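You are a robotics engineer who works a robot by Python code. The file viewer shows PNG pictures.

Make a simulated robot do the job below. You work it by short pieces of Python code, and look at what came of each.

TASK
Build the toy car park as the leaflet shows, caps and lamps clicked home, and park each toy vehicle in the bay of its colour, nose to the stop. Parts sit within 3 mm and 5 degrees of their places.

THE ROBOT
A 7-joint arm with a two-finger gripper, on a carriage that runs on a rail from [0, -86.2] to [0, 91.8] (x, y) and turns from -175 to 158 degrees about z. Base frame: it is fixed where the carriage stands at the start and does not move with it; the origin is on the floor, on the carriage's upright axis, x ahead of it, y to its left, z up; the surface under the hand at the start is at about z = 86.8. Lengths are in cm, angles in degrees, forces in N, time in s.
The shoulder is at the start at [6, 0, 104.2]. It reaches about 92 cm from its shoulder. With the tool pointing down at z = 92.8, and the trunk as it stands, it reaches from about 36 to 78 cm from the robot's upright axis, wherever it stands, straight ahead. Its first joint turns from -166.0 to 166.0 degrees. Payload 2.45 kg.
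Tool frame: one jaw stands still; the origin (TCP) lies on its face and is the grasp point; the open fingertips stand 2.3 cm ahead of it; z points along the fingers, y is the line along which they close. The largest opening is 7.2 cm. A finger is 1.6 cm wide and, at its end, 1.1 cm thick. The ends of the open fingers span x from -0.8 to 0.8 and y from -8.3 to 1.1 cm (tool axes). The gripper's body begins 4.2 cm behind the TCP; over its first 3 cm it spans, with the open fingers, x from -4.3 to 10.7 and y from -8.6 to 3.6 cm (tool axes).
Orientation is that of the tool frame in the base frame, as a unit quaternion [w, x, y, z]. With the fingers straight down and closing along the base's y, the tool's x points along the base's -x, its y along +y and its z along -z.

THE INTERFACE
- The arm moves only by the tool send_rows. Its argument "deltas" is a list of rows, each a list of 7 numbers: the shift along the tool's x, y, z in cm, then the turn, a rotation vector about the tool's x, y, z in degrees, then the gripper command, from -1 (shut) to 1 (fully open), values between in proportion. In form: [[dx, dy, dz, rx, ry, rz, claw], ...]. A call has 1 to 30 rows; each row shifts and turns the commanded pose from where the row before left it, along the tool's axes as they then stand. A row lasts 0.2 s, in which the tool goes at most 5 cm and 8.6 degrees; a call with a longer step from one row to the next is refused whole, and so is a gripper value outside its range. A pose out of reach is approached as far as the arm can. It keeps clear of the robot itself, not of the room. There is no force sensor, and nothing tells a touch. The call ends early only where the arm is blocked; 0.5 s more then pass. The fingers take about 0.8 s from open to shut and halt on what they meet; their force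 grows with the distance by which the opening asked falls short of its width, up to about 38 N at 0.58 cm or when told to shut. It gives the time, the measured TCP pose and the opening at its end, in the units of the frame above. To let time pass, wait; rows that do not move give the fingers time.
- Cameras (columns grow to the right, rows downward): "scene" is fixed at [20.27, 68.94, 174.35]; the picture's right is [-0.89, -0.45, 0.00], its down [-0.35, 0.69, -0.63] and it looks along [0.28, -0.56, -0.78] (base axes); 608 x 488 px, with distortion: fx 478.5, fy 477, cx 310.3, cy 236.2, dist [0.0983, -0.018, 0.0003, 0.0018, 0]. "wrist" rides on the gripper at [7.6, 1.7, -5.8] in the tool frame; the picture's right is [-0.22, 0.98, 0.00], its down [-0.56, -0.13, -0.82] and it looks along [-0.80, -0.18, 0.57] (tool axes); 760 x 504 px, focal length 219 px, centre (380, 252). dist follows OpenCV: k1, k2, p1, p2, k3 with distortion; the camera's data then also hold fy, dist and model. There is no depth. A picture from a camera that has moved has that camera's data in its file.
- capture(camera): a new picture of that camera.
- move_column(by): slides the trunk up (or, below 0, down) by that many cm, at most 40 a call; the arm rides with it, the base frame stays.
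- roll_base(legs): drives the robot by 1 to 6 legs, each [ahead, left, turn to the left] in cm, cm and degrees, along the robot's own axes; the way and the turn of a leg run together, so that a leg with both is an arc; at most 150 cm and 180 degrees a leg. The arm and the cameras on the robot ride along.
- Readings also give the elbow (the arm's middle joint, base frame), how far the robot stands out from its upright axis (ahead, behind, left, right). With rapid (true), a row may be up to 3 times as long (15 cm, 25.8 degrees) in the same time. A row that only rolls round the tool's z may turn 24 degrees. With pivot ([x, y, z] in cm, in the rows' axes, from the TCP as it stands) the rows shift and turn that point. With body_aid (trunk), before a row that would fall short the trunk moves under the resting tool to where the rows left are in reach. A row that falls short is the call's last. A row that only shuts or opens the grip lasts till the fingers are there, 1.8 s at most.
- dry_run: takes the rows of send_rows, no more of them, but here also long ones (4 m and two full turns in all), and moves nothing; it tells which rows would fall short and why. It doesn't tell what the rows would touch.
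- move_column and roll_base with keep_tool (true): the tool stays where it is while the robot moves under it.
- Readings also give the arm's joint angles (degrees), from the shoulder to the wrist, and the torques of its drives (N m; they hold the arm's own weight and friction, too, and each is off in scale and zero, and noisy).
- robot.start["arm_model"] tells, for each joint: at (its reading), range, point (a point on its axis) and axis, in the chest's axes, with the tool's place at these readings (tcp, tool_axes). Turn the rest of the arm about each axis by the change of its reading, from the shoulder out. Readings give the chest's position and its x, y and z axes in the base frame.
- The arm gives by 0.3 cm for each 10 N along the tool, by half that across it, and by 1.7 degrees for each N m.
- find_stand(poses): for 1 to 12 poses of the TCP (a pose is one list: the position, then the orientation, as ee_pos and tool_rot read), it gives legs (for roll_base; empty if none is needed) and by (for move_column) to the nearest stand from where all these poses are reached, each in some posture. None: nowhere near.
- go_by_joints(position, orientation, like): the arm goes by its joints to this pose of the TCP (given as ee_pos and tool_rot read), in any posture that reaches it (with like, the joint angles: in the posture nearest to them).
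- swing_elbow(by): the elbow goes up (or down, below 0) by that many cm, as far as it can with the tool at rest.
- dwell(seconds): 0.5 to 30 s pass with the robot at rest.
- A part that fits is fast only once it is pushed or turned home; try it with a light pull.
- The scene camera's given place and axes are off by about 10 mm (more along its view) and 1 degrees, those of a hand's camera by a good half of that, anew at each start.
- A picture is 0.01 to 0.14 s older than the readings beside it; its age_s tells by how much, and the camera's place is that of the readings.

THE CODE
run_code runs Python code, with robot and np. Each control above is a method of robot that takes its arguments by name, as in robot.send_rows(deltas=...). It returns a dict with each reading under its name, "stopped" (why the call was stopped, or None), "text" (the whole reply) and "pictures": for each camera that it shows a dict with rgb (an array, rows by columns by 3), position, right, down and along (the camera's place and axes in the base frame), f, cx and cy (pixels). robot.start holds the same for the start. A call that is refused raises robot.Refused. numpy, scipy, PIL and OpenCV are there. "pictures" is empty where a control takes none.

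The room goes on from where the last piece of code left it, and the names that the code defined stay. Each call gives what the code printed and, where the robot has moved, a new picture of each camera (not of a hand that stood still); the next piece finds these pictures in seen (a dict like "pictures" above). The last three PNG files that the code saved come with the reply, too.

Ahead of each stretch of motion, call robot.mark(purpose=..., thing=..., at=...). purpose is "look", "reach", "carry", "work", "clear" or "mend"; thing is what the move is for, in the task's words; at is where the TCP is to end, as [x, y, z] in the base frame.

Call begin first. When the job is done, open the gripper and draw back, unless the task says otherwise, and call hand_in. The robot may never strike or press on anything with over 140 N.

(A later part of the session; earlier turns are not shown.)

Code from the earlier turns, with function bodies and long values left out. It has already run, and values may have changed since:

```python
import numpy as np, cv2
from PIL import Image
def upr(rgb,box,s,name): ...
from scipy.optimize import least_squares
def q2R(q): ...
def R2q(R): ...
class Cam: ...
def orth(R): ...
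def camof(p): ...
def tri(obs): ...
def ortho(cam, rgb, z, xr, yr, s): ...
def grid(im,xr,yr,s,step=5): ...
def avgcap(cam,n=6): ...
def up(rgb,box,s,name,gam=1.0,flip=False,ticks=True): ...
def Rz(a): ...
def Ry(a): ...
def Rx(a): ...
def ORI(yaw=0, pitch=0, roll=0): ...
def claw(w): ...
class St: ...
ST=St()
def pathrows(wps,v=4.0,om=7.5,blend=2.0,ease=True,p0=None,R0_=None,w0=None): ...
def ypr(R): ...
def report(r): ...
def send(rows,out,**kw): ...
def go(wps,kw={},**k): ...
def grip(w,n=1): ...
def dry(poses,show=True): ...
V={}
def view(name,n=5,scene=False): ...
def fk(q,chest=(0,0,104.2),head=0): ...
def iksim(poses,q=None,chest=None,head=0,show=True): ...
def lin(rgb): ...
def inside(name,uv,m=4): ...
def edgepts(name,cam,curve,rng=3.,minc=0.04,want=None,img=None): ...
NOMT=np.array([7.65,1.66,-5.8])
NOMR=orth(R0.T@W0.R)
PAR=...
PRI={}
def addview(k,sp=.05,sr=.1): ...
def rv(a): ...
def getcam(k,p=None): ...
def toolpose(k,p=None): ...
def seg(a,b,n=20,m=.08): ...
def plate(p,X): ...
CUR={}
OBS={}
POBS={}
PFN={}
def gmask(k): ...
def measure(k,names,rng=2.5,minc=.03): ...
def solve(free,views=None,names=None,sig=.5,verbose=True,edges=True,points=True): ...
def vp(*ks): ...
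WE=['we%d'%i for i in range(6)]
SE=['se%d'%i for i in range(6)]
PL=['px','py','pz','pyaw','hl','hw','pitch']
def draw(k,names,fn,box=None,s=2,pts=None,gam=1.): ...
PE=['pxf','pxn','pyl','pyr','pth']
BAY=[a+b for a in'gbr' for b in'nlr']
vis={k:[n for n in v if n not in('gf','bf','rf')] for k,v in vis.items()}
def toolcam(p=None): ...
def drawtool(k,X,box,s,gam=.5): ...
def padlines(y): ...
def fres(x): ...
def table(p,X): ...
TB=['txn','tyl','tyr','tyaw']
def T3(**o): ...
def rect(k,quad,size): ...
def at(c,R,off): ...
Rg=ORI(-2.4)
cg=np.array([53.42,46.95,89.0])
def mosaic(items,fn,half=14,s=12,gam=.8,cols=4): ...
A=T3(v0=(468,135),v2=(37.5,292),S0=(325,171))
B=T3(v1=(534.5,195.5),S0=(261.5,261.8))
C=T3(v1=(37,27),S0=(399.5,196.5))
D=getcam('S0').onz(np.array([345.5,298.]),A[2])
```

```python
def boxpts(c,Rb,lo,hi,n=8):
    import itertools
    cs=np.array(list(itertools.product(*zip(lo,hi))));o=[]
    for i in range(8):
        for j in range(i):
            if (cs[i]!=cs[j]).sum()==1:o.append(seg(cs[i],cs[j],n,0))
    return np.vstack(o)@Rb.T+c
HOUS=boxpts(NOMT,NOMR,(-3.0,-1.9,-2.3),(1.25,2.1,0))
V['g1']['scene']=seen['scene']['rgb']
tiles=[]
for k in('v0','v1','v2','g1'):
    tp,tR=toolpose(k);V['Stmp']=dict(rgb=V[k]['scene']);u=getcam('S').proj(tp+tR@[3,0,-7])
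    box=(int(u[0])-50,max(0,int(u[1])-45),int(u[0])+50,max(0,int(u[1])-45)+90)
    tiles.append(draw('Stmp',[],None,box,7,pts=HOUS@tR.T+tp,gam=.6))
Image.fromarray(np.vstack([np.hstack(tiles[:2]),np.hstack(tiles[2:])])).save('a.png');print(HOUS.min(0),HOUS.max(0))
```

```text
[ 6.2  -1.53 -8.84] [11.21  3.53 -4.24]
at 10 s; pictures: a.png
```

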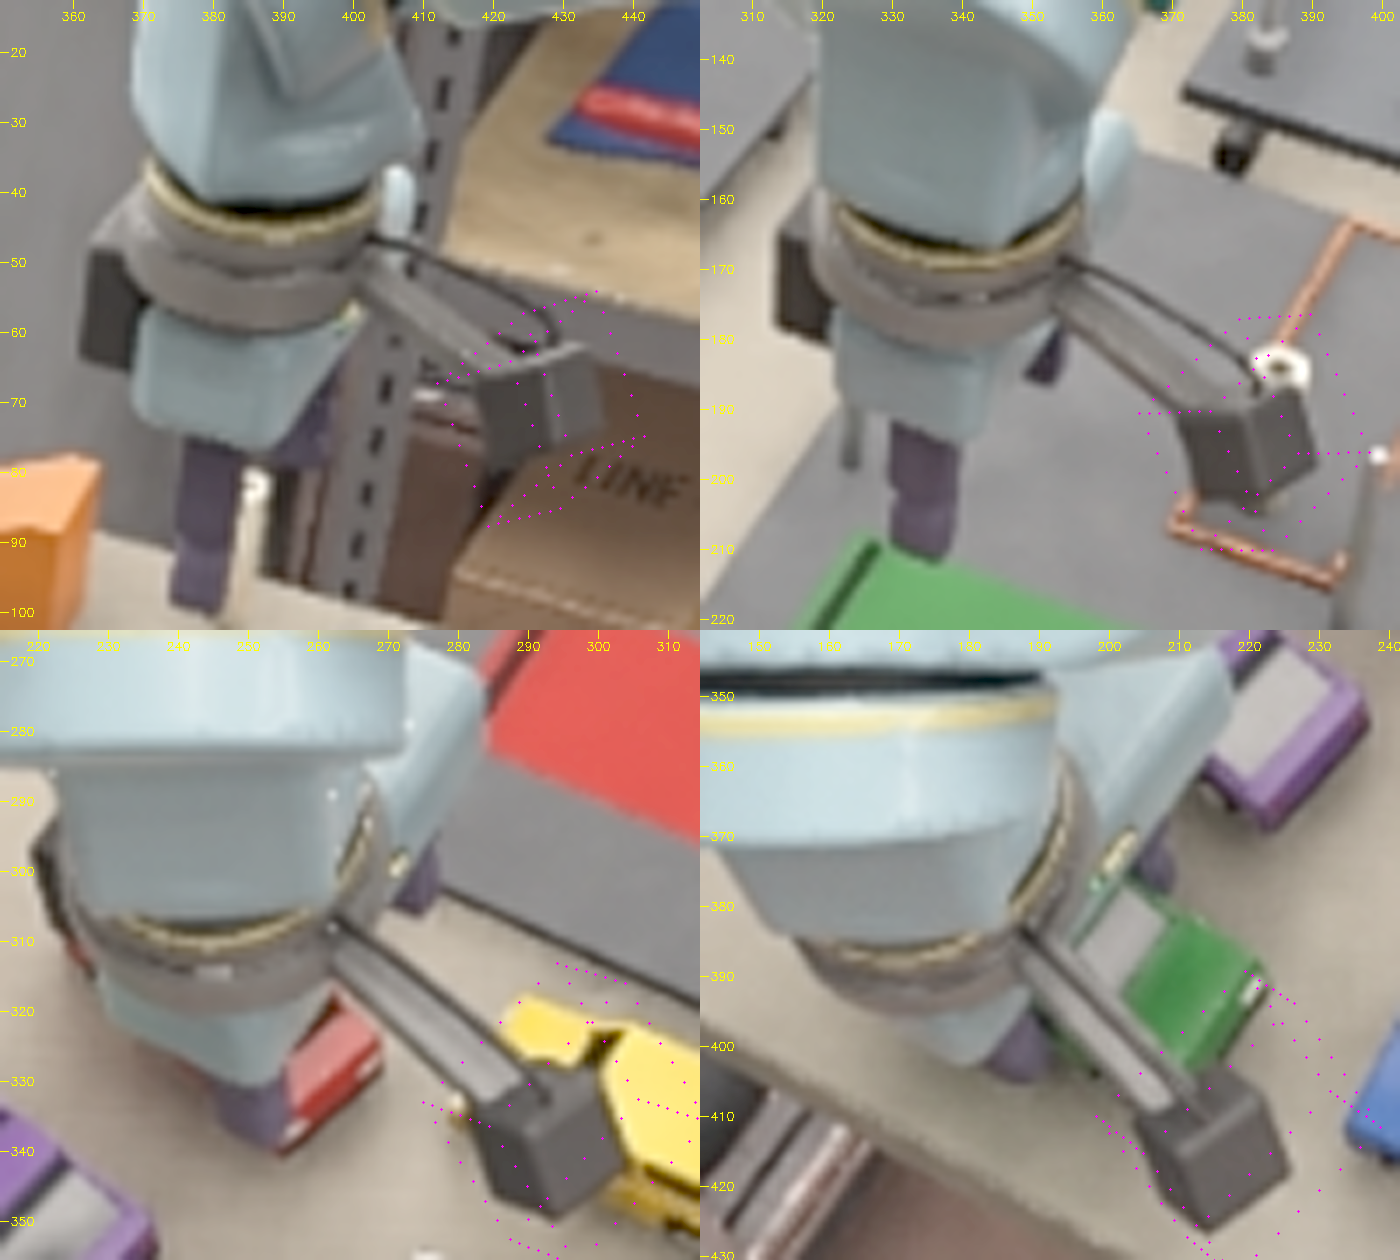

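```python
robot.mark(purpose='carry',thing='green toy car',at=[46.15,-2.2,89.8])
p=ST.p.copy()
go([(p+[0,0,5],None,None,2.5),((51,36,101),ORI(40)),((47,10,102),ORI(140)),((46.15,-2.1,100),ORI(180)),((46.15,-2.1,94),ORI(180),None,2.5)])
view('v4',scene=True);addview('v4');print(toolpose('v4')[0]-ST.p)
draw('v4',BAY+['pn','pf','pl','pr'],'a.png',s=2)
```

```text
t 16.8 ee [46.04 -2.01 94.  ] err [-0.11  0.09  0.  ] rerr [ 0.11  0.11 -0.23] w 4.01 stop None
   q [35.7, 32.7, 42.0, 125.1, -48.7, 41.6, -156.5] tq [-0.01, -16.98, 3.16, -4.91, 0.12, -0.14, -0.01] chest [0.05, 0.04, 104.24]
[-0.11  0.01  0.07]
at 17 s; pictures: scene, wrist, a.png
```

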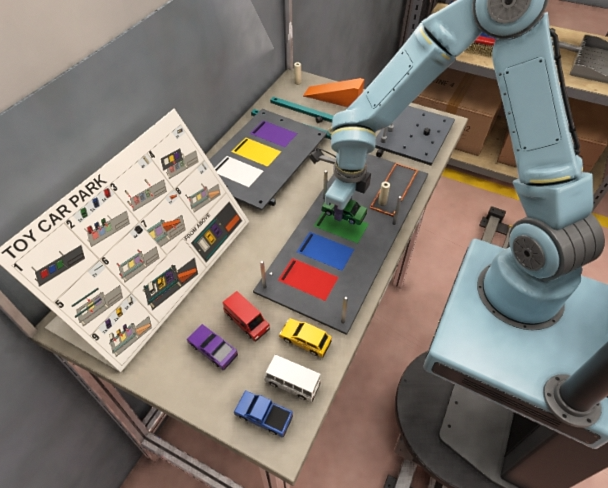

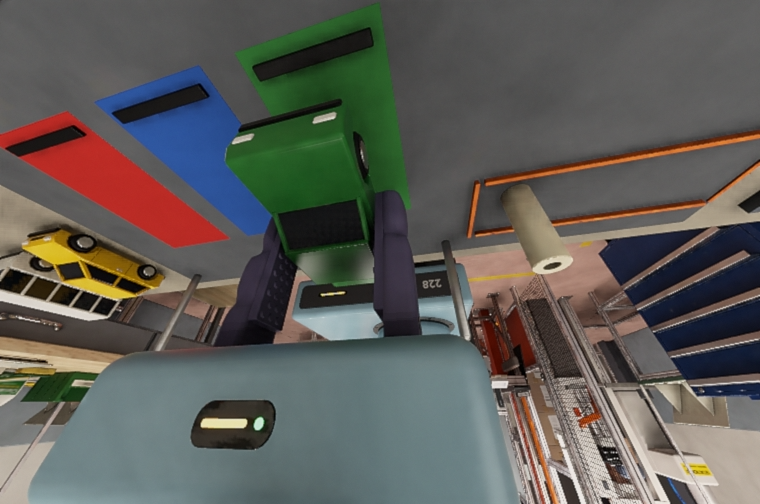

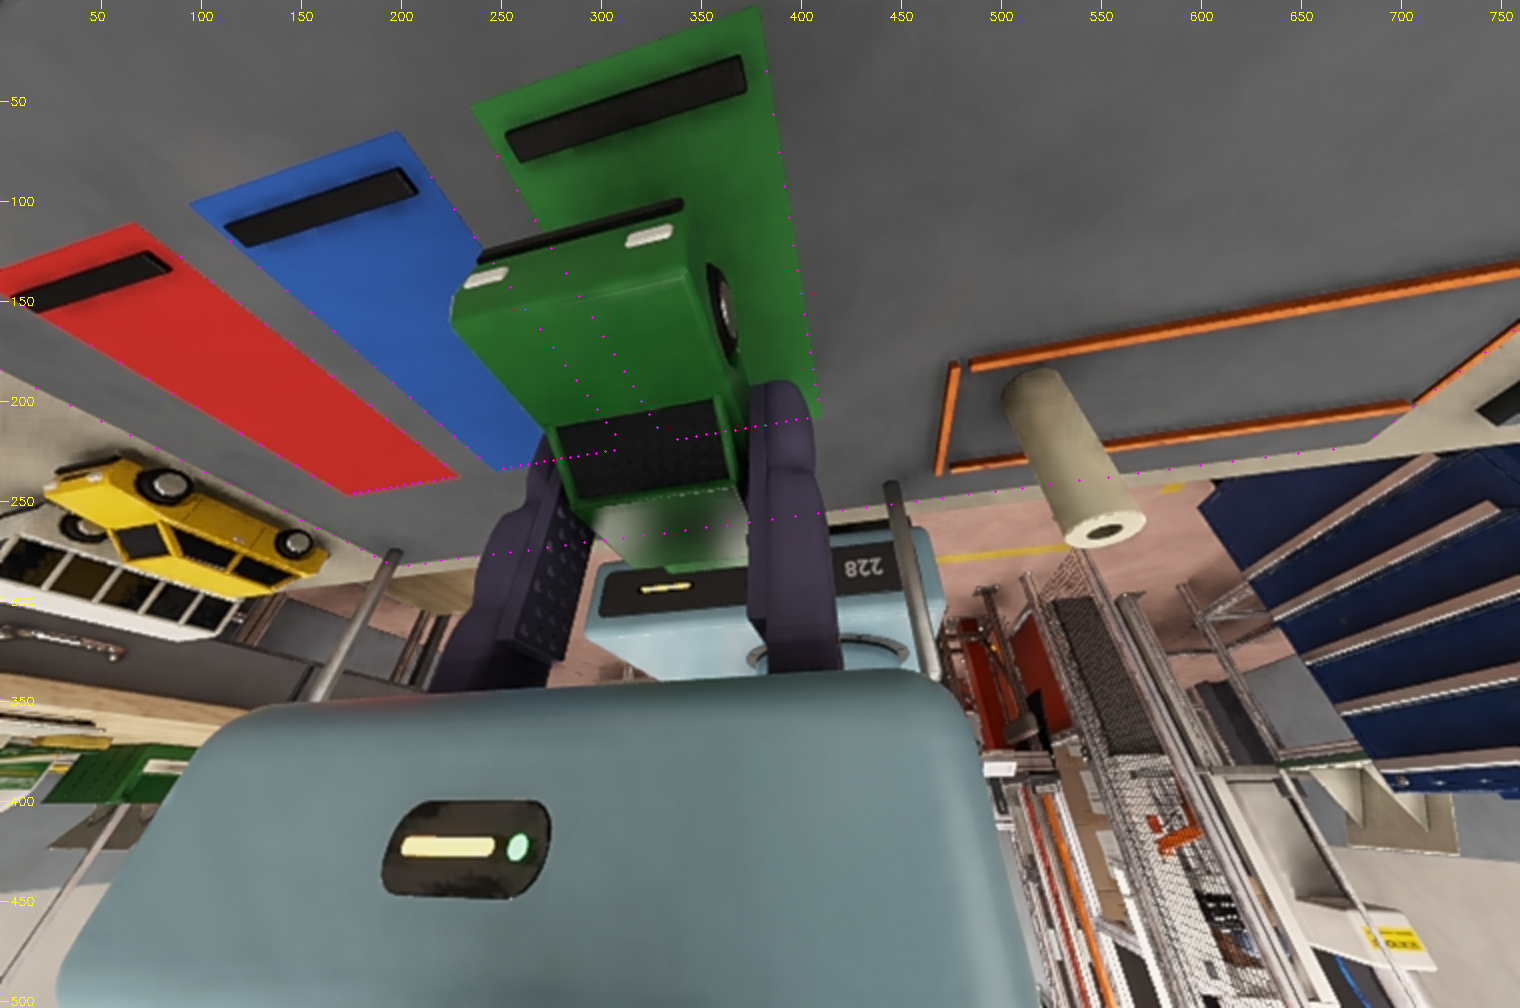

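```python
def cv_(n,p,cam):
    f=CUR[n]; return f(p,cam) if getattr(f,'vd',0) else f(p)
def measure(k,names,rng=2.5,minc=.03,want=None):
    cam=getcam(k);m=gmask(k)
    for n in names:
        pts,nr,idx=edgepts(k,cam,cv_(n,PAR,cam),rng,minc,want)
        if len(idx):
            ok=m[pts[:,1].astype(int),pts[:,0].astype(int)]==0; pts,nr,idx=pts[ok],nr[ok],idx[ok]
        if len(idx)>=3: OBS[k,n]=(pts,nr,idx)
        else: OBS.pop((k,n),None)
def solve(free,views=None,names=None,sig=.4,verbose=1,show=None):
    free=list(free)
    ob=[(k,n,o) for (k,n),o in OBS.items() if (views is None or k in views) and (names is None or n in names)]
    po=[(k,n,o) for (k,n),o in POBS.items() if (views is None or k in views) and (names is None or n in names)]
    x0=np.array([PAR[n] for n in free])
    def res(x,split=False):
        p=dict(PAR);p.update(zip(free,x));cams={};cur={};r=[]
        for k,n,(pts,nr,idx) in ob:
            if k not in cams:cams[k]=getcam(k,p)
            key=(n,k) if getattr(CUR[n],'vd',0) else n
            if key not in cur:cur[key]=cv_(n,p,cams[k])
            e=((cams[k].proj(cur[key][idx])-pts)*nr).sum(1)
            r.append(e if split else np.sign(e)*np.sqrt(np.log1p((e/sig)**2))*min(1,np.sqrt(6/len(e)))*sig/.3)
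        for k,n,(uv,s) in po:
            if k not in cams:cams[k]=getcam(k,p)
            e=cams[k].proj(PFN[n](p))-uv; r.append(e if split else e/s)
        if split: return r
        r.append(np.array([(p[n]-PRI[n][0])/PRI[n][1] if n in PRI else (p[n]-PAR[n])/20 for n in free]))
        return np.concatenate(r)
    def jac(x):
        r0=res(x);return np.array([(res(x+1e-4*e)-r0)/1e-4 for e in np.eye(len(x))]).T
    s=least_squares(res,x0,jac=jac,max_nfev=15,xtol=1e-6,ftol=1e-5)
    PAR.update(zip(free,map(float,s.x)))
    sd=np.sqrt(np.diag(np.linalg.pinv(s.jac.T@s.jac)))
    if verbose:
        print(' '.join('%s=%.2f(%.2f)'%(n,PAR[n],e) for n,e in zip(free,sd) if show is None or n in show))
        rr=res(s.x,True);d={}
        for i,((k,n,_),e) in enumerate(zip(ob+po,rr)): d.setdefault(k,[]).append('%s:%.1f/%d'%(n,np.median(e),len(e)) if i<len(ob) else '%s:(%.1f,%.1f)'%(n,*e))
        if verbose>1:
            for k in d: print(' ',k,' '.join(d[k]))
def draw(k,names,fn,box=None,s=2,pts=None,gam=1.,obs=True):
    im=V[k]['rgb'];box=box or (0,0,im.shape[1],im.shape[0]);o=up(im,box,s,None,gam=gam);cam=getcam(k)
    x0,y0=max(int(box[0]),0),max(int(box[1]),0)
    px=lambda u:(int(round((u[0]-x0+.5)*s-.5)),int(round((u[1]-y0+.5)*s-.5)))
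    for X in [cv_(n,PAR,cam) for n in names]+([] if pts is None else [np.asarray(pts,float).reshape(-1,3)]):
        X=X[((X-cam.pos)@cam.R[:,2])>.5]
        for u in cam.proj(X):
            if abs(u).max()<2000: cv2.circle(o,px(u),1,(255,0,255),-1)
    if obs:
        for n in names:
            if (k,n) in OBS:
                for u in OBS[k,n][0]: cv2.circle(o,px(u),1,(0,255,0),-1)
    if fn: Image.fromarray(o).save(fn)
    return o
def sil(a,b,r,cam,side,n=16):
    a=np.array(a,float);b=np.array(b,float);ax=(b-a)/np.linalg.norm(b-a)
    v=cam.pos-a;v=v-ax*(v@ax);d=np.linalg.norm(v);v/=d;u=np.cross(ax,v);c=min(r/d,.99)
    o=r*(c*v+side*np.sqrt(1-c*c)*u);return seg(a+o,b+o,n,0)
def circ(c,ax,r,n=24,a0=0,a1=360,ref=None):
    ax=np.array(ax,float);ax/=np.linalg.norm(ax);u=np.array([1.,0,0]) if ref is None else np.array(ref,float)
    if abs(u@ax)>.999*np.linalg.norm(u):u=np.array([0,1.,0])
    u=u-ax*(u@ax);u/=np.linalg.norm(u);v=np.cross(ax,u);t=np.radians(np.linspace(a0,a1,n,endpoint=(a1-a0)<360))[:,None]
    return np.array(c)+r*(np.cos(t)*u+np.sin(t)*v)
def vd(f): f.vd=1;return f
PAR.update(rx=44.45-PAR['px'],ry=0.,rdx=9.,rdy=14.5,rr=.38,rh=8.9)
RS=dict(A=(1,-1),B=(1,1),C=(-1,-1),D=(-1,1))
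def rodp(p,n,h): return plate(p,[p['rx']+RS[n][0]*p['rdx'],p['ry']+RS[n][1]*p['rdy'],h])
for n in RS:
    for sd in(1,-1): CUR['rod%s%d'%(n,sd>0)]=vd(lambda p,cam,n=n,sd=sd: sil(rodp(p,n,.8),rodp(p,n,8.2),p['rr'],cam,sd,24))
RODS=lambda s:['rod%s%d'%(n,i) for n in s for i in(0,1)]
CUR['gf']=lambda p: plate(p,seg([p['hl'],-p['pitch']-p['hw'],0],[p['hl'],-p['pitch']+p['hw'],0],14))
PRI.pop('hl');PAR['hl']=5.6;PAR['px']+=.05;PAR['pxf']-=.05;PAR['pxn']-=.05;PAR['rx']-=.05
vis['v4']=['gf','bf','rf','gr','gl','bl','br','rr','rl','rn','pn','pl']+RODS('CD')
vis['v0']+=RODS('AB');vis['v1']+=RODS('ABC');vis['v2']+=RODS('A');vis['S0']+=RODS('AB');vis['v3']=['tl']+RODS('B')
RP=['rx','ry','rdx','rdy','rr']
for rng in(2.5,2):
    for k in vis: measure(k,vis[k],rng)
    solve(PL+PE+TB+RP+WE+SE+vp('v0','v1','v2','v3','v4'),verbose=2*(rng==2))
print([rodp(PAR,n,8.9) for n in RS])
```

```text
px=46.25(0.03) py=8.28(0.03) pz=86.81(0.05) pyaw=0.06(0.08) hl=5.61(0.01) hw=3.31(0.00) pitch=8.50(0.01) pxf=8.91(0.02) pxn=-12.59(0.04) pyl=16.43(0.03) pyr=-34.50(0.05) pth=0.76(0.03) txn=31.08(0.06) tyl=52.06(0.09) tyr=-53.75(0.16) tyaw=0.11(0.08) rx=-1.80(0.01) ry=0.00(0.01) rdx=9.00(0.01) rdy=14.51(0.02) rr=0.39(0.00) we0=-0.41(0.04) we1=0.06(0.03) we2=0.19(0.06) we3=-0.10(0.06) we4=-0.10(0.07) we5=0.09(0.08) se0=0.69(0.22) se1=-0.77(0.14) se2=-2.84(0.26) se3=-0.40(0.11) se4=0.66(0.12) se5=0.11(0.08) v0_0=-0.00(0.05) v0_1=0.00(0.04) v0_2=-0.02(0.04) v0_3=-0.05(0.07) v0_4=0.06(0.08) v0_5=-0.00(0.06) v1_0=0.02(0.04) v1_1=-0.03(0.04) v1_2=0.06(0.03) v1_3=-0.01(0.07) v1_4=0.02(0.07) v1_5=0.05(0.05) v2_0=-0.02(0.04) v2_1=0.06(0.04) v2_2=0.02(0.04) v2_3=0.06(0.06) v2_4=0.02(0.07) v2_5=-0.00(0.05) v3_0=0.01(0.04) v3_1=-0.04(0.04) v3_2=-0.00(0.05) v3_3=-0.03(0.10) v3_4=-0.02(0.09) v3_5=0.03(0.07) v4_0=0.01(0.05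) v4_1=0.01(0.05) v4_2=-0.05(0.03) v4_3=-0.04(0.06) v4_4=0.09(0.08) v4_5=-0.07(0.05)
  v0 gl:0.0/7 gr:0.1/9 bl:-0.1/4 br:-0.0/6 rr:0.1/3 pr:-0.0/15 tr:-0.0/21 pf:-0.0/39 rodA0:-0.1/24 rodA1:0.1/24 rodB0:0.1/7 rodB1:-0.0/10
  v1 gn:0.1/14 gl:0.0/14 gr:-0.0/13 bn:-0.0/14 bl:-0.1/14 br:-0.0/14 rn:-0.1/4 rl:-0.1/13 rr:0.1/14 pf:0.0/38 pl:0.0/15 rodA0:-0.1/22 rodA1:0.2/20 rodB0:-0.0/24 rodB1:0.0/24 rodC0:0.1/24 rodC1:-0.0/7
  v2 gl:0.1/12 gr:0.0/9 bn:0.1/13 bl:-0.0/14 br:-0.1/14 rn:-0.1/14 rl:0.0/14 rr:-0.1/14 pf:0.1/35 plb:-0.0/20 tl:-0.0/19 rodA0:0.0/20 rodA1:0.0/22
  S0 gn:-0.0/14 gl:0.0/14 gr:-0.0/14 bn:-0.1/14 bl:-0.0/13 br:-0.1/14 rn:-0.1/14 rl:-0.0/13 rr:-0.1/14 pf:-0.1/39 pnb:0.2/40 plb:0.2/24 pr:0.3/25 tn:-0.0/38 tr:-0.1/24 rodA0:0.0/22 rodA1:-0.1/16 rodB0:-0.1/21 rodB1:-0.1/18
  v4 gf:0.0/14 bf:-0.0/14 rf:0.0/11 gr:-0.1/11 gl:-0.1/4 bl:0.1/13 br:0.0/3 rr:0.1/14 rl:0.1/14 rn:0.1/14 pn:-0.2/18 pl:-0.5/17 rodC0:0.1/22 rodC1:0.0/24 rodD0:-0.0/7 rodD1:0.0/9
  v3 tl:0.0/21 rodB0:-0.0/18 rodB1:0.0/13
[array([53.46, -6.21, 95.71]), array([53.43, 22.8 , 95.71]), array([35.46, -6.23, 95.71]), array([35.43, 22.78, 95.71])]
at 17 s; pictures: none, as the robot has not moved
```

```python
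go([((46.28,-2.22,91),None,None,2),((46.28,-2.22,89.82),None,None,.8)]);view('p1',3);print(toolpose('p1')[0])
robot.mark(purpose='clear',thing='green toy car',at=[46.28,-2.45,101])
grip(5.0)
go([((46.28,-2.4,90.3),None,None,1),((46.28,-2.4,95),None,5.3,3)]);view('v5',3);addview('v5')
up(V['v2']['rgb'],(430,0,560,90),8,'a.png',gam=.8)
up(V['S0']['rgb'],(228,385,298,442),14,'b.png',gam=.8)
```

```text
t 18.2 ee [46.28 -2.03 89.82] err [0.   0.19 0.  ] rerr [ 0.23  0.11 -0.23] w 4.01 stop None
   q [31.3, 37.2, 36.2, 126.0, -53.6, 35.2, -149.2] tq [0.25, -17.18, 3.42, -3.7, 0.18, -0.11, -0.1] chest [0.04, 0.04, 104.25]
[46.19 -2.23 89.85]
t 19.0 ee [46.27 -2.04 89.82] err [-0.01  0.18  0.  ] rerr [0.23 0.11 0.23] w 5.01 stop None
   q [31.4, 37.2, 36.3, 126.1, -53.7, 35.2, -149.7] tq [-0.53, -17.0, 3.3, -4.19, 0.15, -0.06, -0.06] chest [0.05, 0.04, 104.24]
t 20.7 ee [46.06 -2.46 95.12] err [-0.22 -0.06  0.12] rerr [ 0.23 -0.   -0.11] w 5.29 stop None
   q [37.5, 31.7, 43.5, 124.7, -47.7, 42.9, -158.9] tq [-0.38, -15.6, 3.05, -4.99, 0.1, -0.15, -0.03] chest [0.05, 0.04, 104.24]
at 21 s; pictures: scene, wrist, a.png, b.png
```

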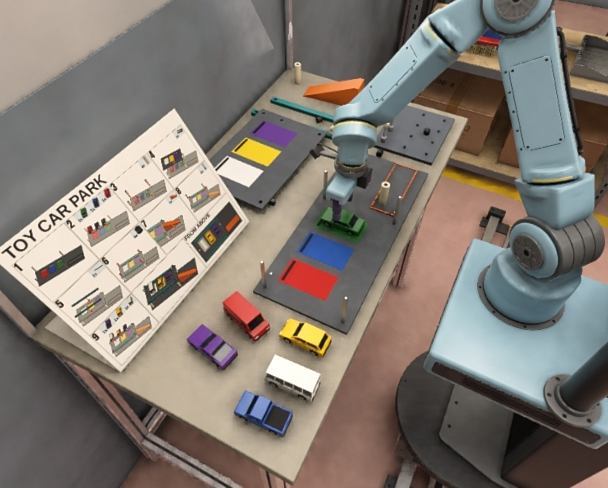

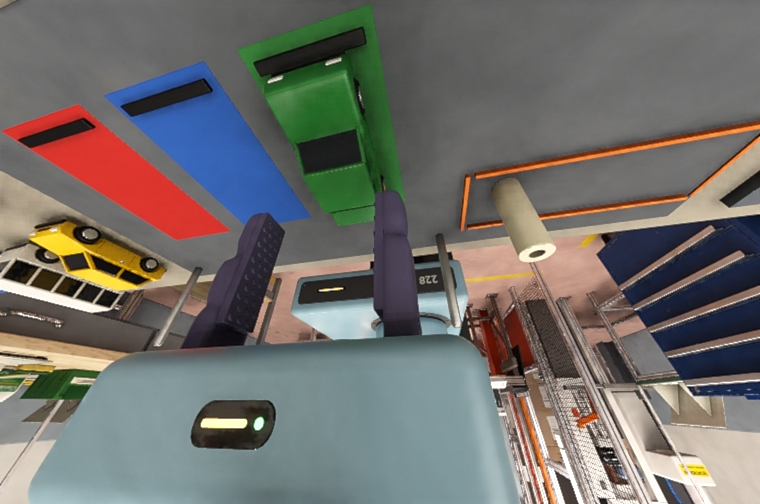

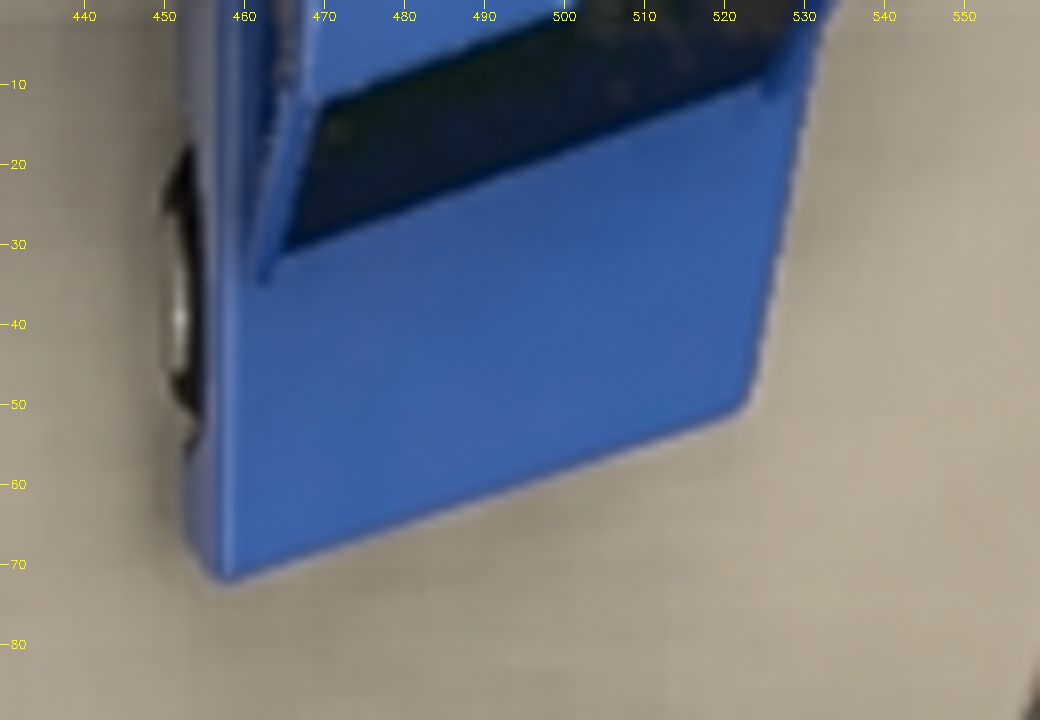

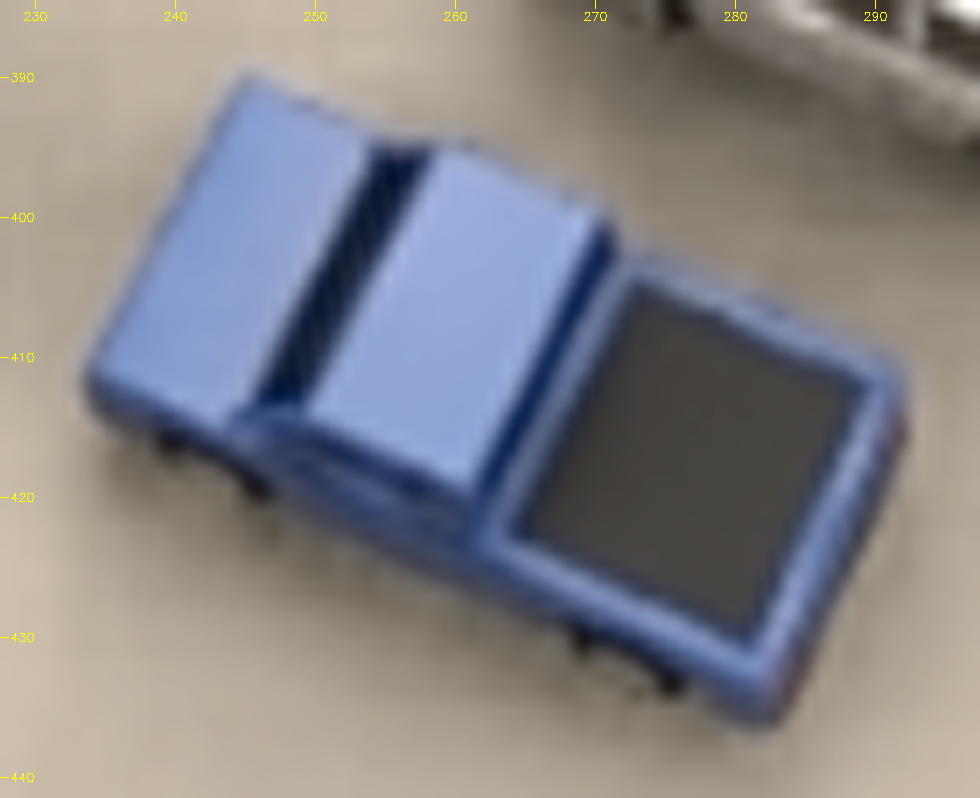

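```python
Image.fromarray(grid(ortho(getcam('v5'),V['v5']['rgb'],88.45,(40,54),(-6,6),60),(40,54),(-6,6),60,1)).save('a.png')
a=T3(v2=(457.5,72.3),S0=(245,389.8));b=T3(v2=(523,50.5),S0=(233.5,411.3))
c,d=getcam('S0').onz(np.array([[291.3,410.5],[282,433]]),88.55);print(c,d,(a+b+c+d)/4,np.degrees(np.arctan2(*((a+b-c-d)[[1,0]]))))
mosaic([('v2',(308,147)),('v2',(341,149)),('v2',(316,234)),('v2',(346,236)),('S0',(267.5,327)),('S0',(256.5,337)),('S0',(236,291)),('S0',(222.5,302)),('v2',(305,186)),('v2',(343,187)),('S0',(260,312)),('S0',(246,324))],'b.png',half=12)
```

```text
[44.88 43.77 88.46] [array([-0. ,  0.1]), array([0., 0.])]
[44.68 47.76 88.38] [array([-0. ,  0.2]), array([0., 0.])]
[35.94 43.26 88.55] [35.59 47.15 88.55] [40.27 45.49 88.49] 3.551839837360664
at 21 s; pictures: a.png, b.png
```

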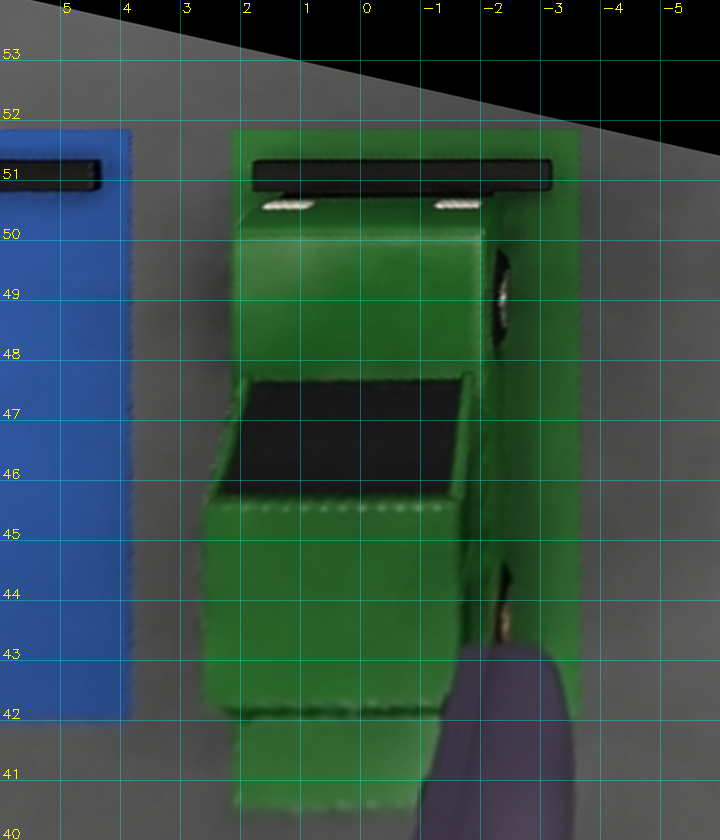

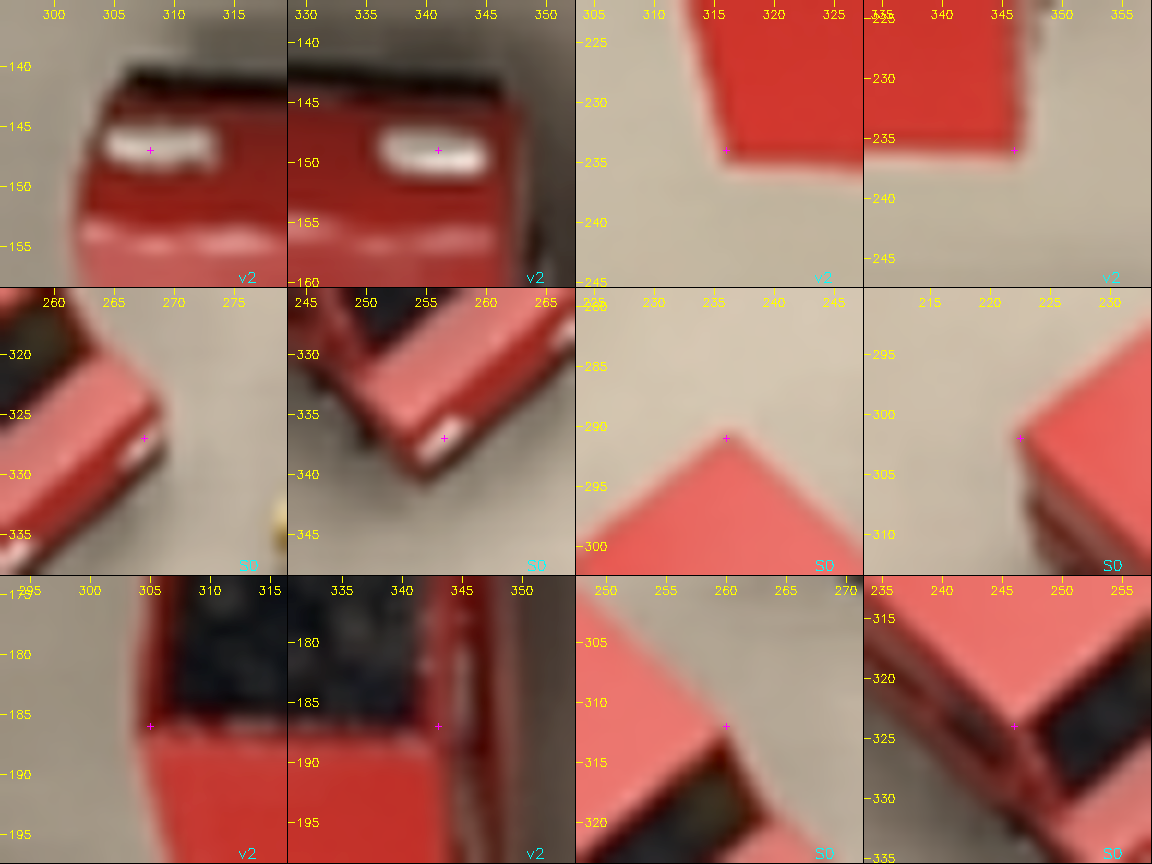

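```python
vis['v5']=['gf','bf','rf','gr','bl','br','rr','rl','rn','bn','pn']+RODS('CD');addview('p1');vis['p1']=['gf','bf','rf','gr','bl','br','rr','rl','rn']+RODS('CD')
for k in('v5','p1'):
    for _ in range(2): measure(k,vis[k],2.5);solve(vp(k),views=[k],verbose=_)
    print(toolpose(k)[0])
def blob(k,uv,r=6,sgn=1,frac=.5,img=None):
    im=(V[k]['rgb'] if img is None else img).astype(float).min(2) if sgn>0 else -(V[k]['rgb'] if img is None else img).astype(float).mean(2)
    uv=np.array(uv,float)
    for _ in range(3):
        x0,y0=np.round(uv).astype(int);ya,xa=max(y0-r,0),max(x0-r,0);w=im[ya:y0+r+1,xa:x0+r+1];Y,X=np.mgrid[ya:ya+w.shape[0],xa:xa+w.shape[1]]
        bg=np.median(np.r_[w[0],w[-1],w[:,0],w[:,-1]]);m=np.clip(((w-bg)/(w.max()-bg)-frac+.25)*2,0,1)
        uv=np.array([(m*X).sum(),(m*Y).sum()])/m.sum()
    return uv
for nm,o in(('L',dict(v2=(477.7,119.5),v3=(265,92),g1=(242,138))),('R',dict(v2=(515.5,112.5),v3=(327,75),g1=(324,118)))):
    o={k:blob(k,u,13 if k!='v2' else 7) for k,u in o.items()};X=T3(**o);print(o)
    print(' g1',getcam('g1').onz(o['g1'],X[2]))
    u=blob('p1',o['g1'],13);print(' p1',u,getcam('p1').onz(u,X[2]+.77))
    u=blob('v5',(275,79) if nm=='L' else (334,61),10);print(' v5',u,getcam('v5').onz(u,X[2]+.77))
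```

```text
v5_0=0.17(0.01) v5_1=0.05(0.01) v5_2=0.03(0.02) v5_3=-0.04(0.04) v5_4=-0.01(0.06) v5_5=-0.03(0.02)
[46.06 -2.47 95.04]
p1_0=-0.02(0.01) p1_1=0.04(0.01) p1_2=-0.01(0.01) p1_3=-0.07(0.04) p1_4=-0.08(0.06) p1_5=-0.05(0.02)
[46.19 -2.19 89.84]
[48.78 45.75 87.58] [array([-0.2, -0. ]), array([ 0.8, -1.9]), array([-0.6,  2.4])]
{'v2': array([477.69, 119.6 ]), 'v3': array([265.22,  93.54]), 'g1': array([241.46, 139.1 ])}
 g1 [48.72 45.83 87.58]
 p1 [242.31 138.84] [50.77  1.23 88.35]
 v5 [274.81  79.13] [50.73  1.31 88.35]
[48.86 48.66 87.62] [array([-0.4,  0.3]), array([ 1.2, -2.7]), array([-1.3,  2.5])]
{'v2': array([516.28, 111.86]), 'v3': array([326.83,  75.43]), 'g1': array([324.19, 117.89])}
 g1 [48.81 48.73 87.62]
 p1 [324.39 118.02] [50.77 -1.65 88.39]
 v5 [332.86  61.18] [50.75 -1.56 88.39]
at 21 s; pictures: none, as the robot has not moved
```

```python
a=T3(v2=(308.8,146.7),S0=(267.3,327.5));b=T3(v2=(340.5,149.2),S0=(256.2,337.2))
c=T3(v2=(316,235.3),S0=(236.3,290.3));d=T3(v2=(346.5,236.3),S0=(222,301.8))
print('red',(a+b+c+d)/4,np.degrees(np.arctan2(*((c+d-a-b)[[1,0]]))),np.linalg.norm((c+d-a-b)[:2])/2)
cr=(a+b+c+d)/4
Rb=ORI(183.5);cb=np.array([40.3,45.48,89.0])
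robot.mark(purpose='reach',thing='blue toy pickup',at=list(at(cb,Rb,[0,2.1,0])))
go([((46.2,-2.3,101),None,None,3),((43,25,101.5),Rb),(at(cb,Rb,[0,2.5,-9]),Rb),(at(cb,Rb,[0,2.5,-4]),Rb,5.3,2.5)]);view('v6');addview('v6')
Image.fromarray(grid(ortho(getcam('v6'),V['v6']['rgb'],88.45,(33,49),(35,52),50),(33,49),(35,52),50,1)).save('a.png')
print(toolpose('v6')[0]-ST.p)
```

```text
[47.77 31.17 87.62] [array([-0.2,  0.1]), array([-0.1,  0.1])]
[48.62 33.91 87.66] [array([ 0., -0.]), array([ 0., -0.])]
[56.5  28.07 90.45] [array([-0.1,  0. ]), array([-0.1,  0.1])]
[57.58 31.49 90.36] [array([ 0.2, -0.1]), array([ 0.1, -0.1])]
red [52.62 31.16 89.02] -17.33660839777729 9.260595574043535
t 24.8 ee [40.41 42.94 93.18] err [-0.04 -0.04  0.18] rerr [-0.34 -0.24 -0.29] w 5.29 stop None
   q [-26.0, 48.5, 40.5, 94.2, -54.7, 61.0, -118.2] tq [-0.07, -22.87, 4.87, -5.66, -0.01, -0.31, 0.0] chest [0.05, 0.04, 104.24]
[-0.15  0.06  0.01]
at 25 s; pictures: scene, wrist, a.png
```

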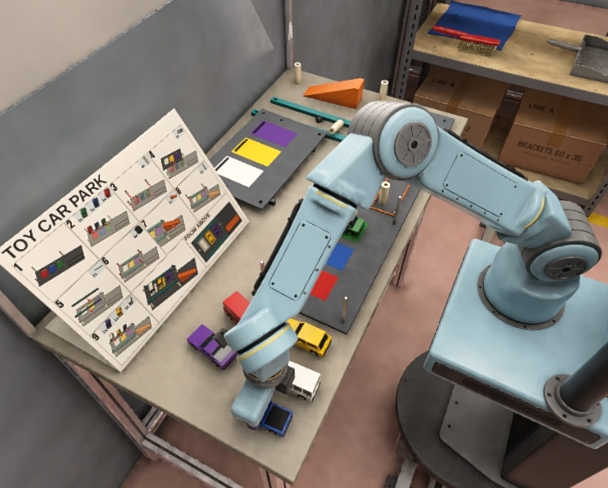

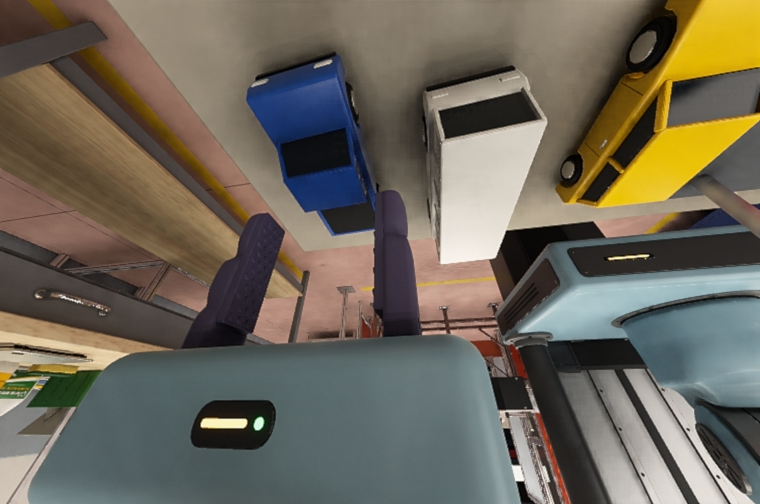

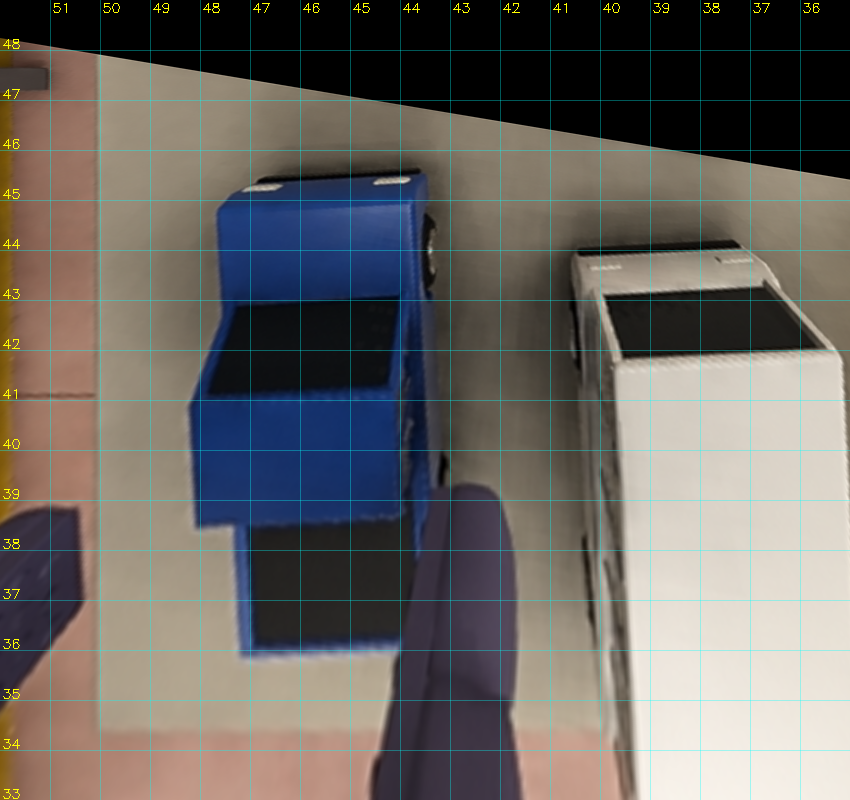

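```python
cb=np.array([40.5,45.48,89.0])
go([(at(cb,Rb,[0,2.45,-1]),Rb,5.2,2.5),(at(cb,Rb,[0,2.1,0]),Rb,4.7,1)])
grip(3.5); view('g2');addview('g2');print(toolpose('g2')[0])
robot.mark(purpose='carry',thing='blue toy pickup',at=[46.25,6.28,89.85])
p=ST.p.copy()
go([(p+[0,0,5],None,None,2.5),((42,34,100.5),None),((46.28,10,100.5),ORI(180)),((46.28,6.28,97),ORI(180)),((46.28,6.28,91.3),ORI(180),None,2.5)])
view('v7');addview('v7');vis['v7']=['gf','bf','rf','br','rr','rl','rn']+RODS('CD')
for _ in range(2): measure('v7',vis['v7'],2.5);solve(vp('v7'),views=['v7'],verbose=_)
print(toolpose('v7')[0])
draw('v7',vis['v7'],'a.png',box=(100,0,500,300),s=3)
```

```text
t 26.3 ee [40.71 43.44 89.06] err [0.08 0.06 0.06] rerr [ 0.22  0.24 -0.29] w 4.78 stop None
   q [-27.2, 52.5, 38.6, 94.2, -56.1, 56.4, -115.0] tq [0.41, -24.78, 5.03, -5.14, 0.06, -0.26, -0.04] chest [0.06, 0.05, 104.24]
t 27.3 ee [40.7  43.43 89.08] err [0.07 0.05 0.08] rerr [ 0.23  0.12 -0.29] w 4.0 stop None
   q [-27.2, 52.5, 38.6, 94.2, -56.2, 56.4, -115.0] tq [-0.04, -23.94, 4.93, -5.63, 0.02, -0.15, -0.06] chest [0.05, 0.04, 104.24]
[40.47 43.31 89.04]
t 31.1 ee [46.12  6.41 91.4 ] err [-0.16  0.13  0.1 ] rerr [ 0.11 -0.11  0.11] w 4.0 stop None
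   q [21.2, 36.1, 39.1, 125.3, -52.9, 37.9, -139.7] tq [-0.12, -18.04, 3.27, -4.33, 0.03, -0.22, -0.05] chest [0.05, 0.05, 104.23]
v7_0=0.05(0.01) v7_1=0.04(0.01) v7_2=0.00(0.02) v7_3=0.06(0.07) v7_4=-0.00(0.08) v7_5=0.01(0.02)
[46.02  6.39 91.26]
at 31 s; pictures: scene, wrist, a.png
```

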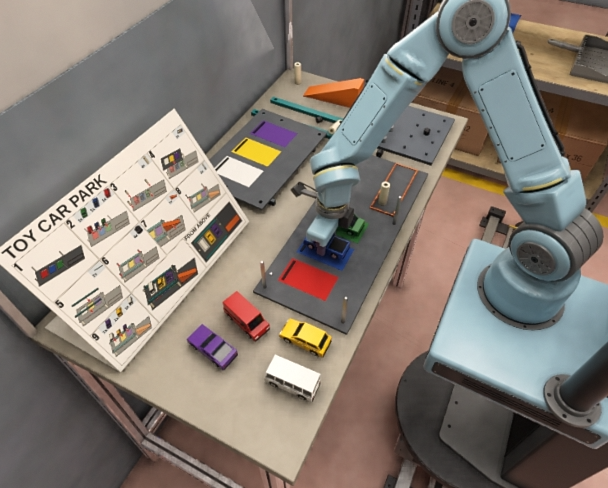

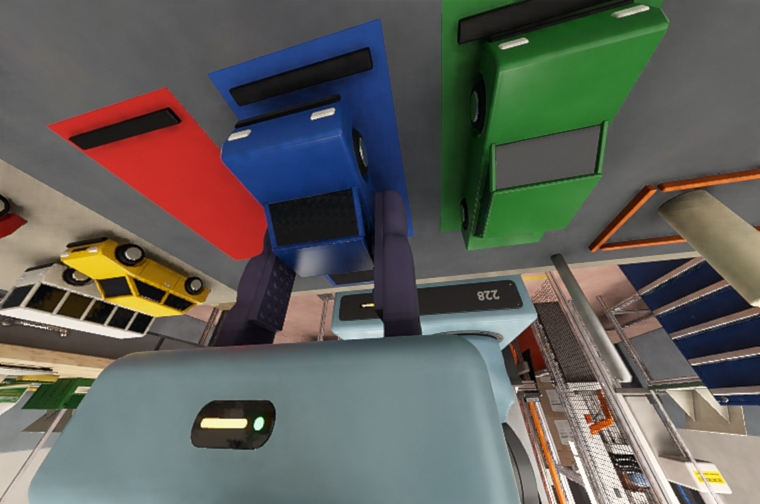

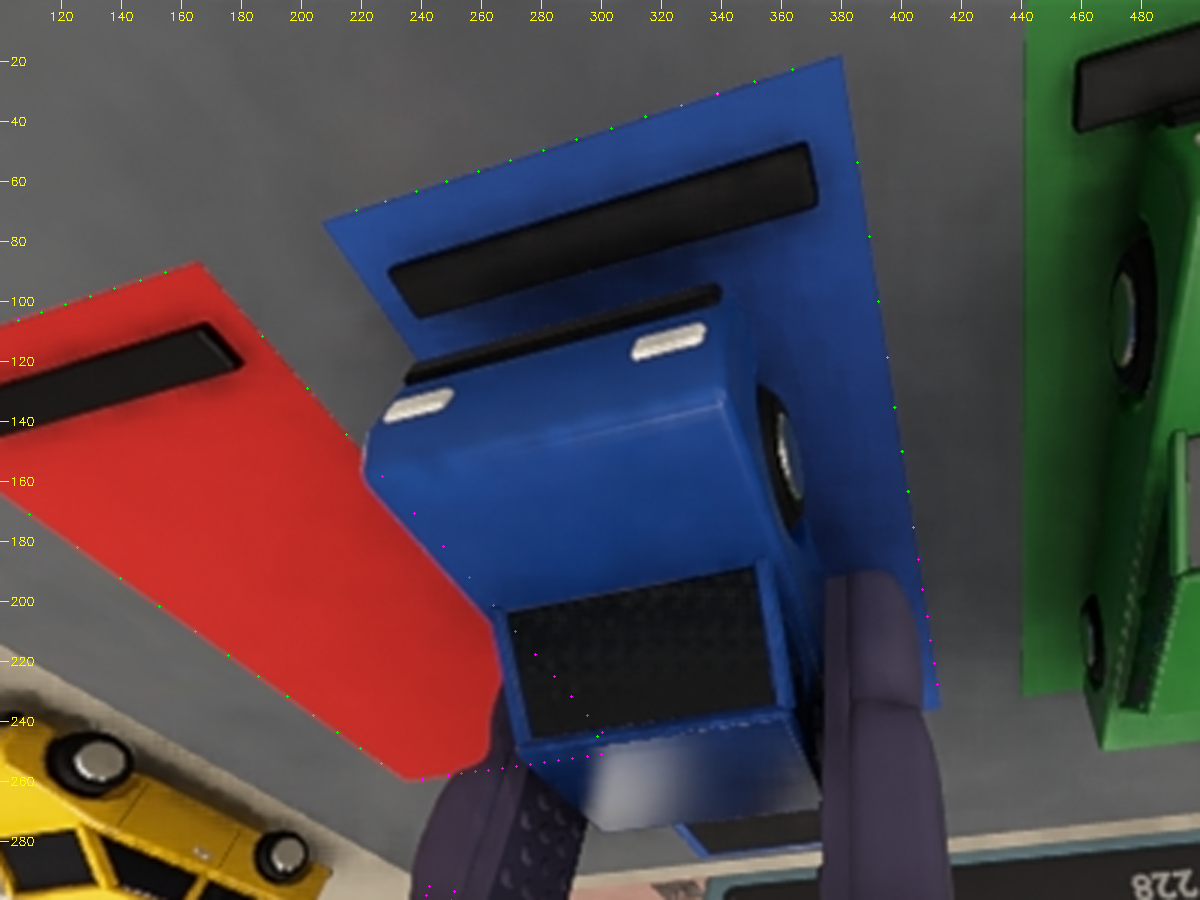

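```python
go([((46.3,6.2,89.75),None,None,.8)])
robot.mark(purpose='clear',thing='blue toy pickup',at=[46.3,6,100])
grip(5.0)
Rr=ORI(162.7);cr=np.array([52.62,31.16,89.6])
go([((46.3,6.0,90.3),None,None,1),((46.3,6.0,95),None,5.3,3)]);view('v8',3);addview('v8')
robot.mark(purpose='reach',thing='red toy van',at=list(at(cr,Rr,[-.5,2.1,0])))
go([((46.5,8,100.5),None,None,3),((50,24,101),Rr),(at(cr,Rr,[-.5,2.5,-8]),Rr),(at(cr,Rr,[-.5,2.5,-4]),Rr,5.3,2.5)]);view('v9');addview('v9')
Image.fromarray(grid(ortho(getcam('v9'),V['v9']['rgb'],90.4,(44,62),(22,44),45),(44,62),(22,44),45,1)).save('a.png')
Image.fromarray(grid(ortho(getcam('v8'),V['v8']['rgb'],88.4,(40,54),(-4,13),50),(40,54),(-4,13),50,1)).save('b.png')
print(toolpose('v9')[0]-ST.p)
```

```text
t 32.2 ee [46.26  6.25 89.8 ] err [-0.04  0.05  0.05] rerr [ 0.23 -0.11  0.23] w 4.0 stop None
   q [19.8, 37.7, 37.0, 125.5, -54.6, 35.7, -137.3] tq [0.22, -17.89, 3.44, -4.28, 0.08, -0.12, 0.0] chest [0.05, 0.05, 104.23]
t 32.8 ee [46.26  6.23 89.79] err [-0.04  0.03  0.04] rerr [ 0.23 -0.11  0.11] w 4.99 stop None
   q [19.8, 37.7, 36.9, 125.5, -54.6, 35.7, -137.3] tq [-0.38, -17.92, 3.24, -4.09, 0.07, -0.24, -0.01] chest [0.05, 0.04, 104.23]
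t 34.6 ee [46.37  6.04 95.15] err [0.07 0.04 0.15] rerr [ 0.11 -0.23  0.23] w 5.27 stop None
   q [25.6, 32.3, 44.0, 124.0, -48.7, 43.6, -146.7] tq [-0.35, -16.19, 3.29, -5.11, 0.09, -0.16, -0.03] chest [0.05, 0.04, 104.23]
t 37.4 ee [51.33 29.18 93.61] err [-0.07  0.26  0.01] rerr [0.   0.   0.16] w 5.27 stop None
   q [-8.2, 45.5, 37.5, 97.2, -50.3, 57.8, -117.4] tq [0.38, -22.75, 4.31, -5.73, 0.05, -0.26, -0.01] chest [0.05, 0.04, 104.23]
[-0.22  0.08  0.05]
at 37 s; pictures: scene, wrist, a.png, b.png
```

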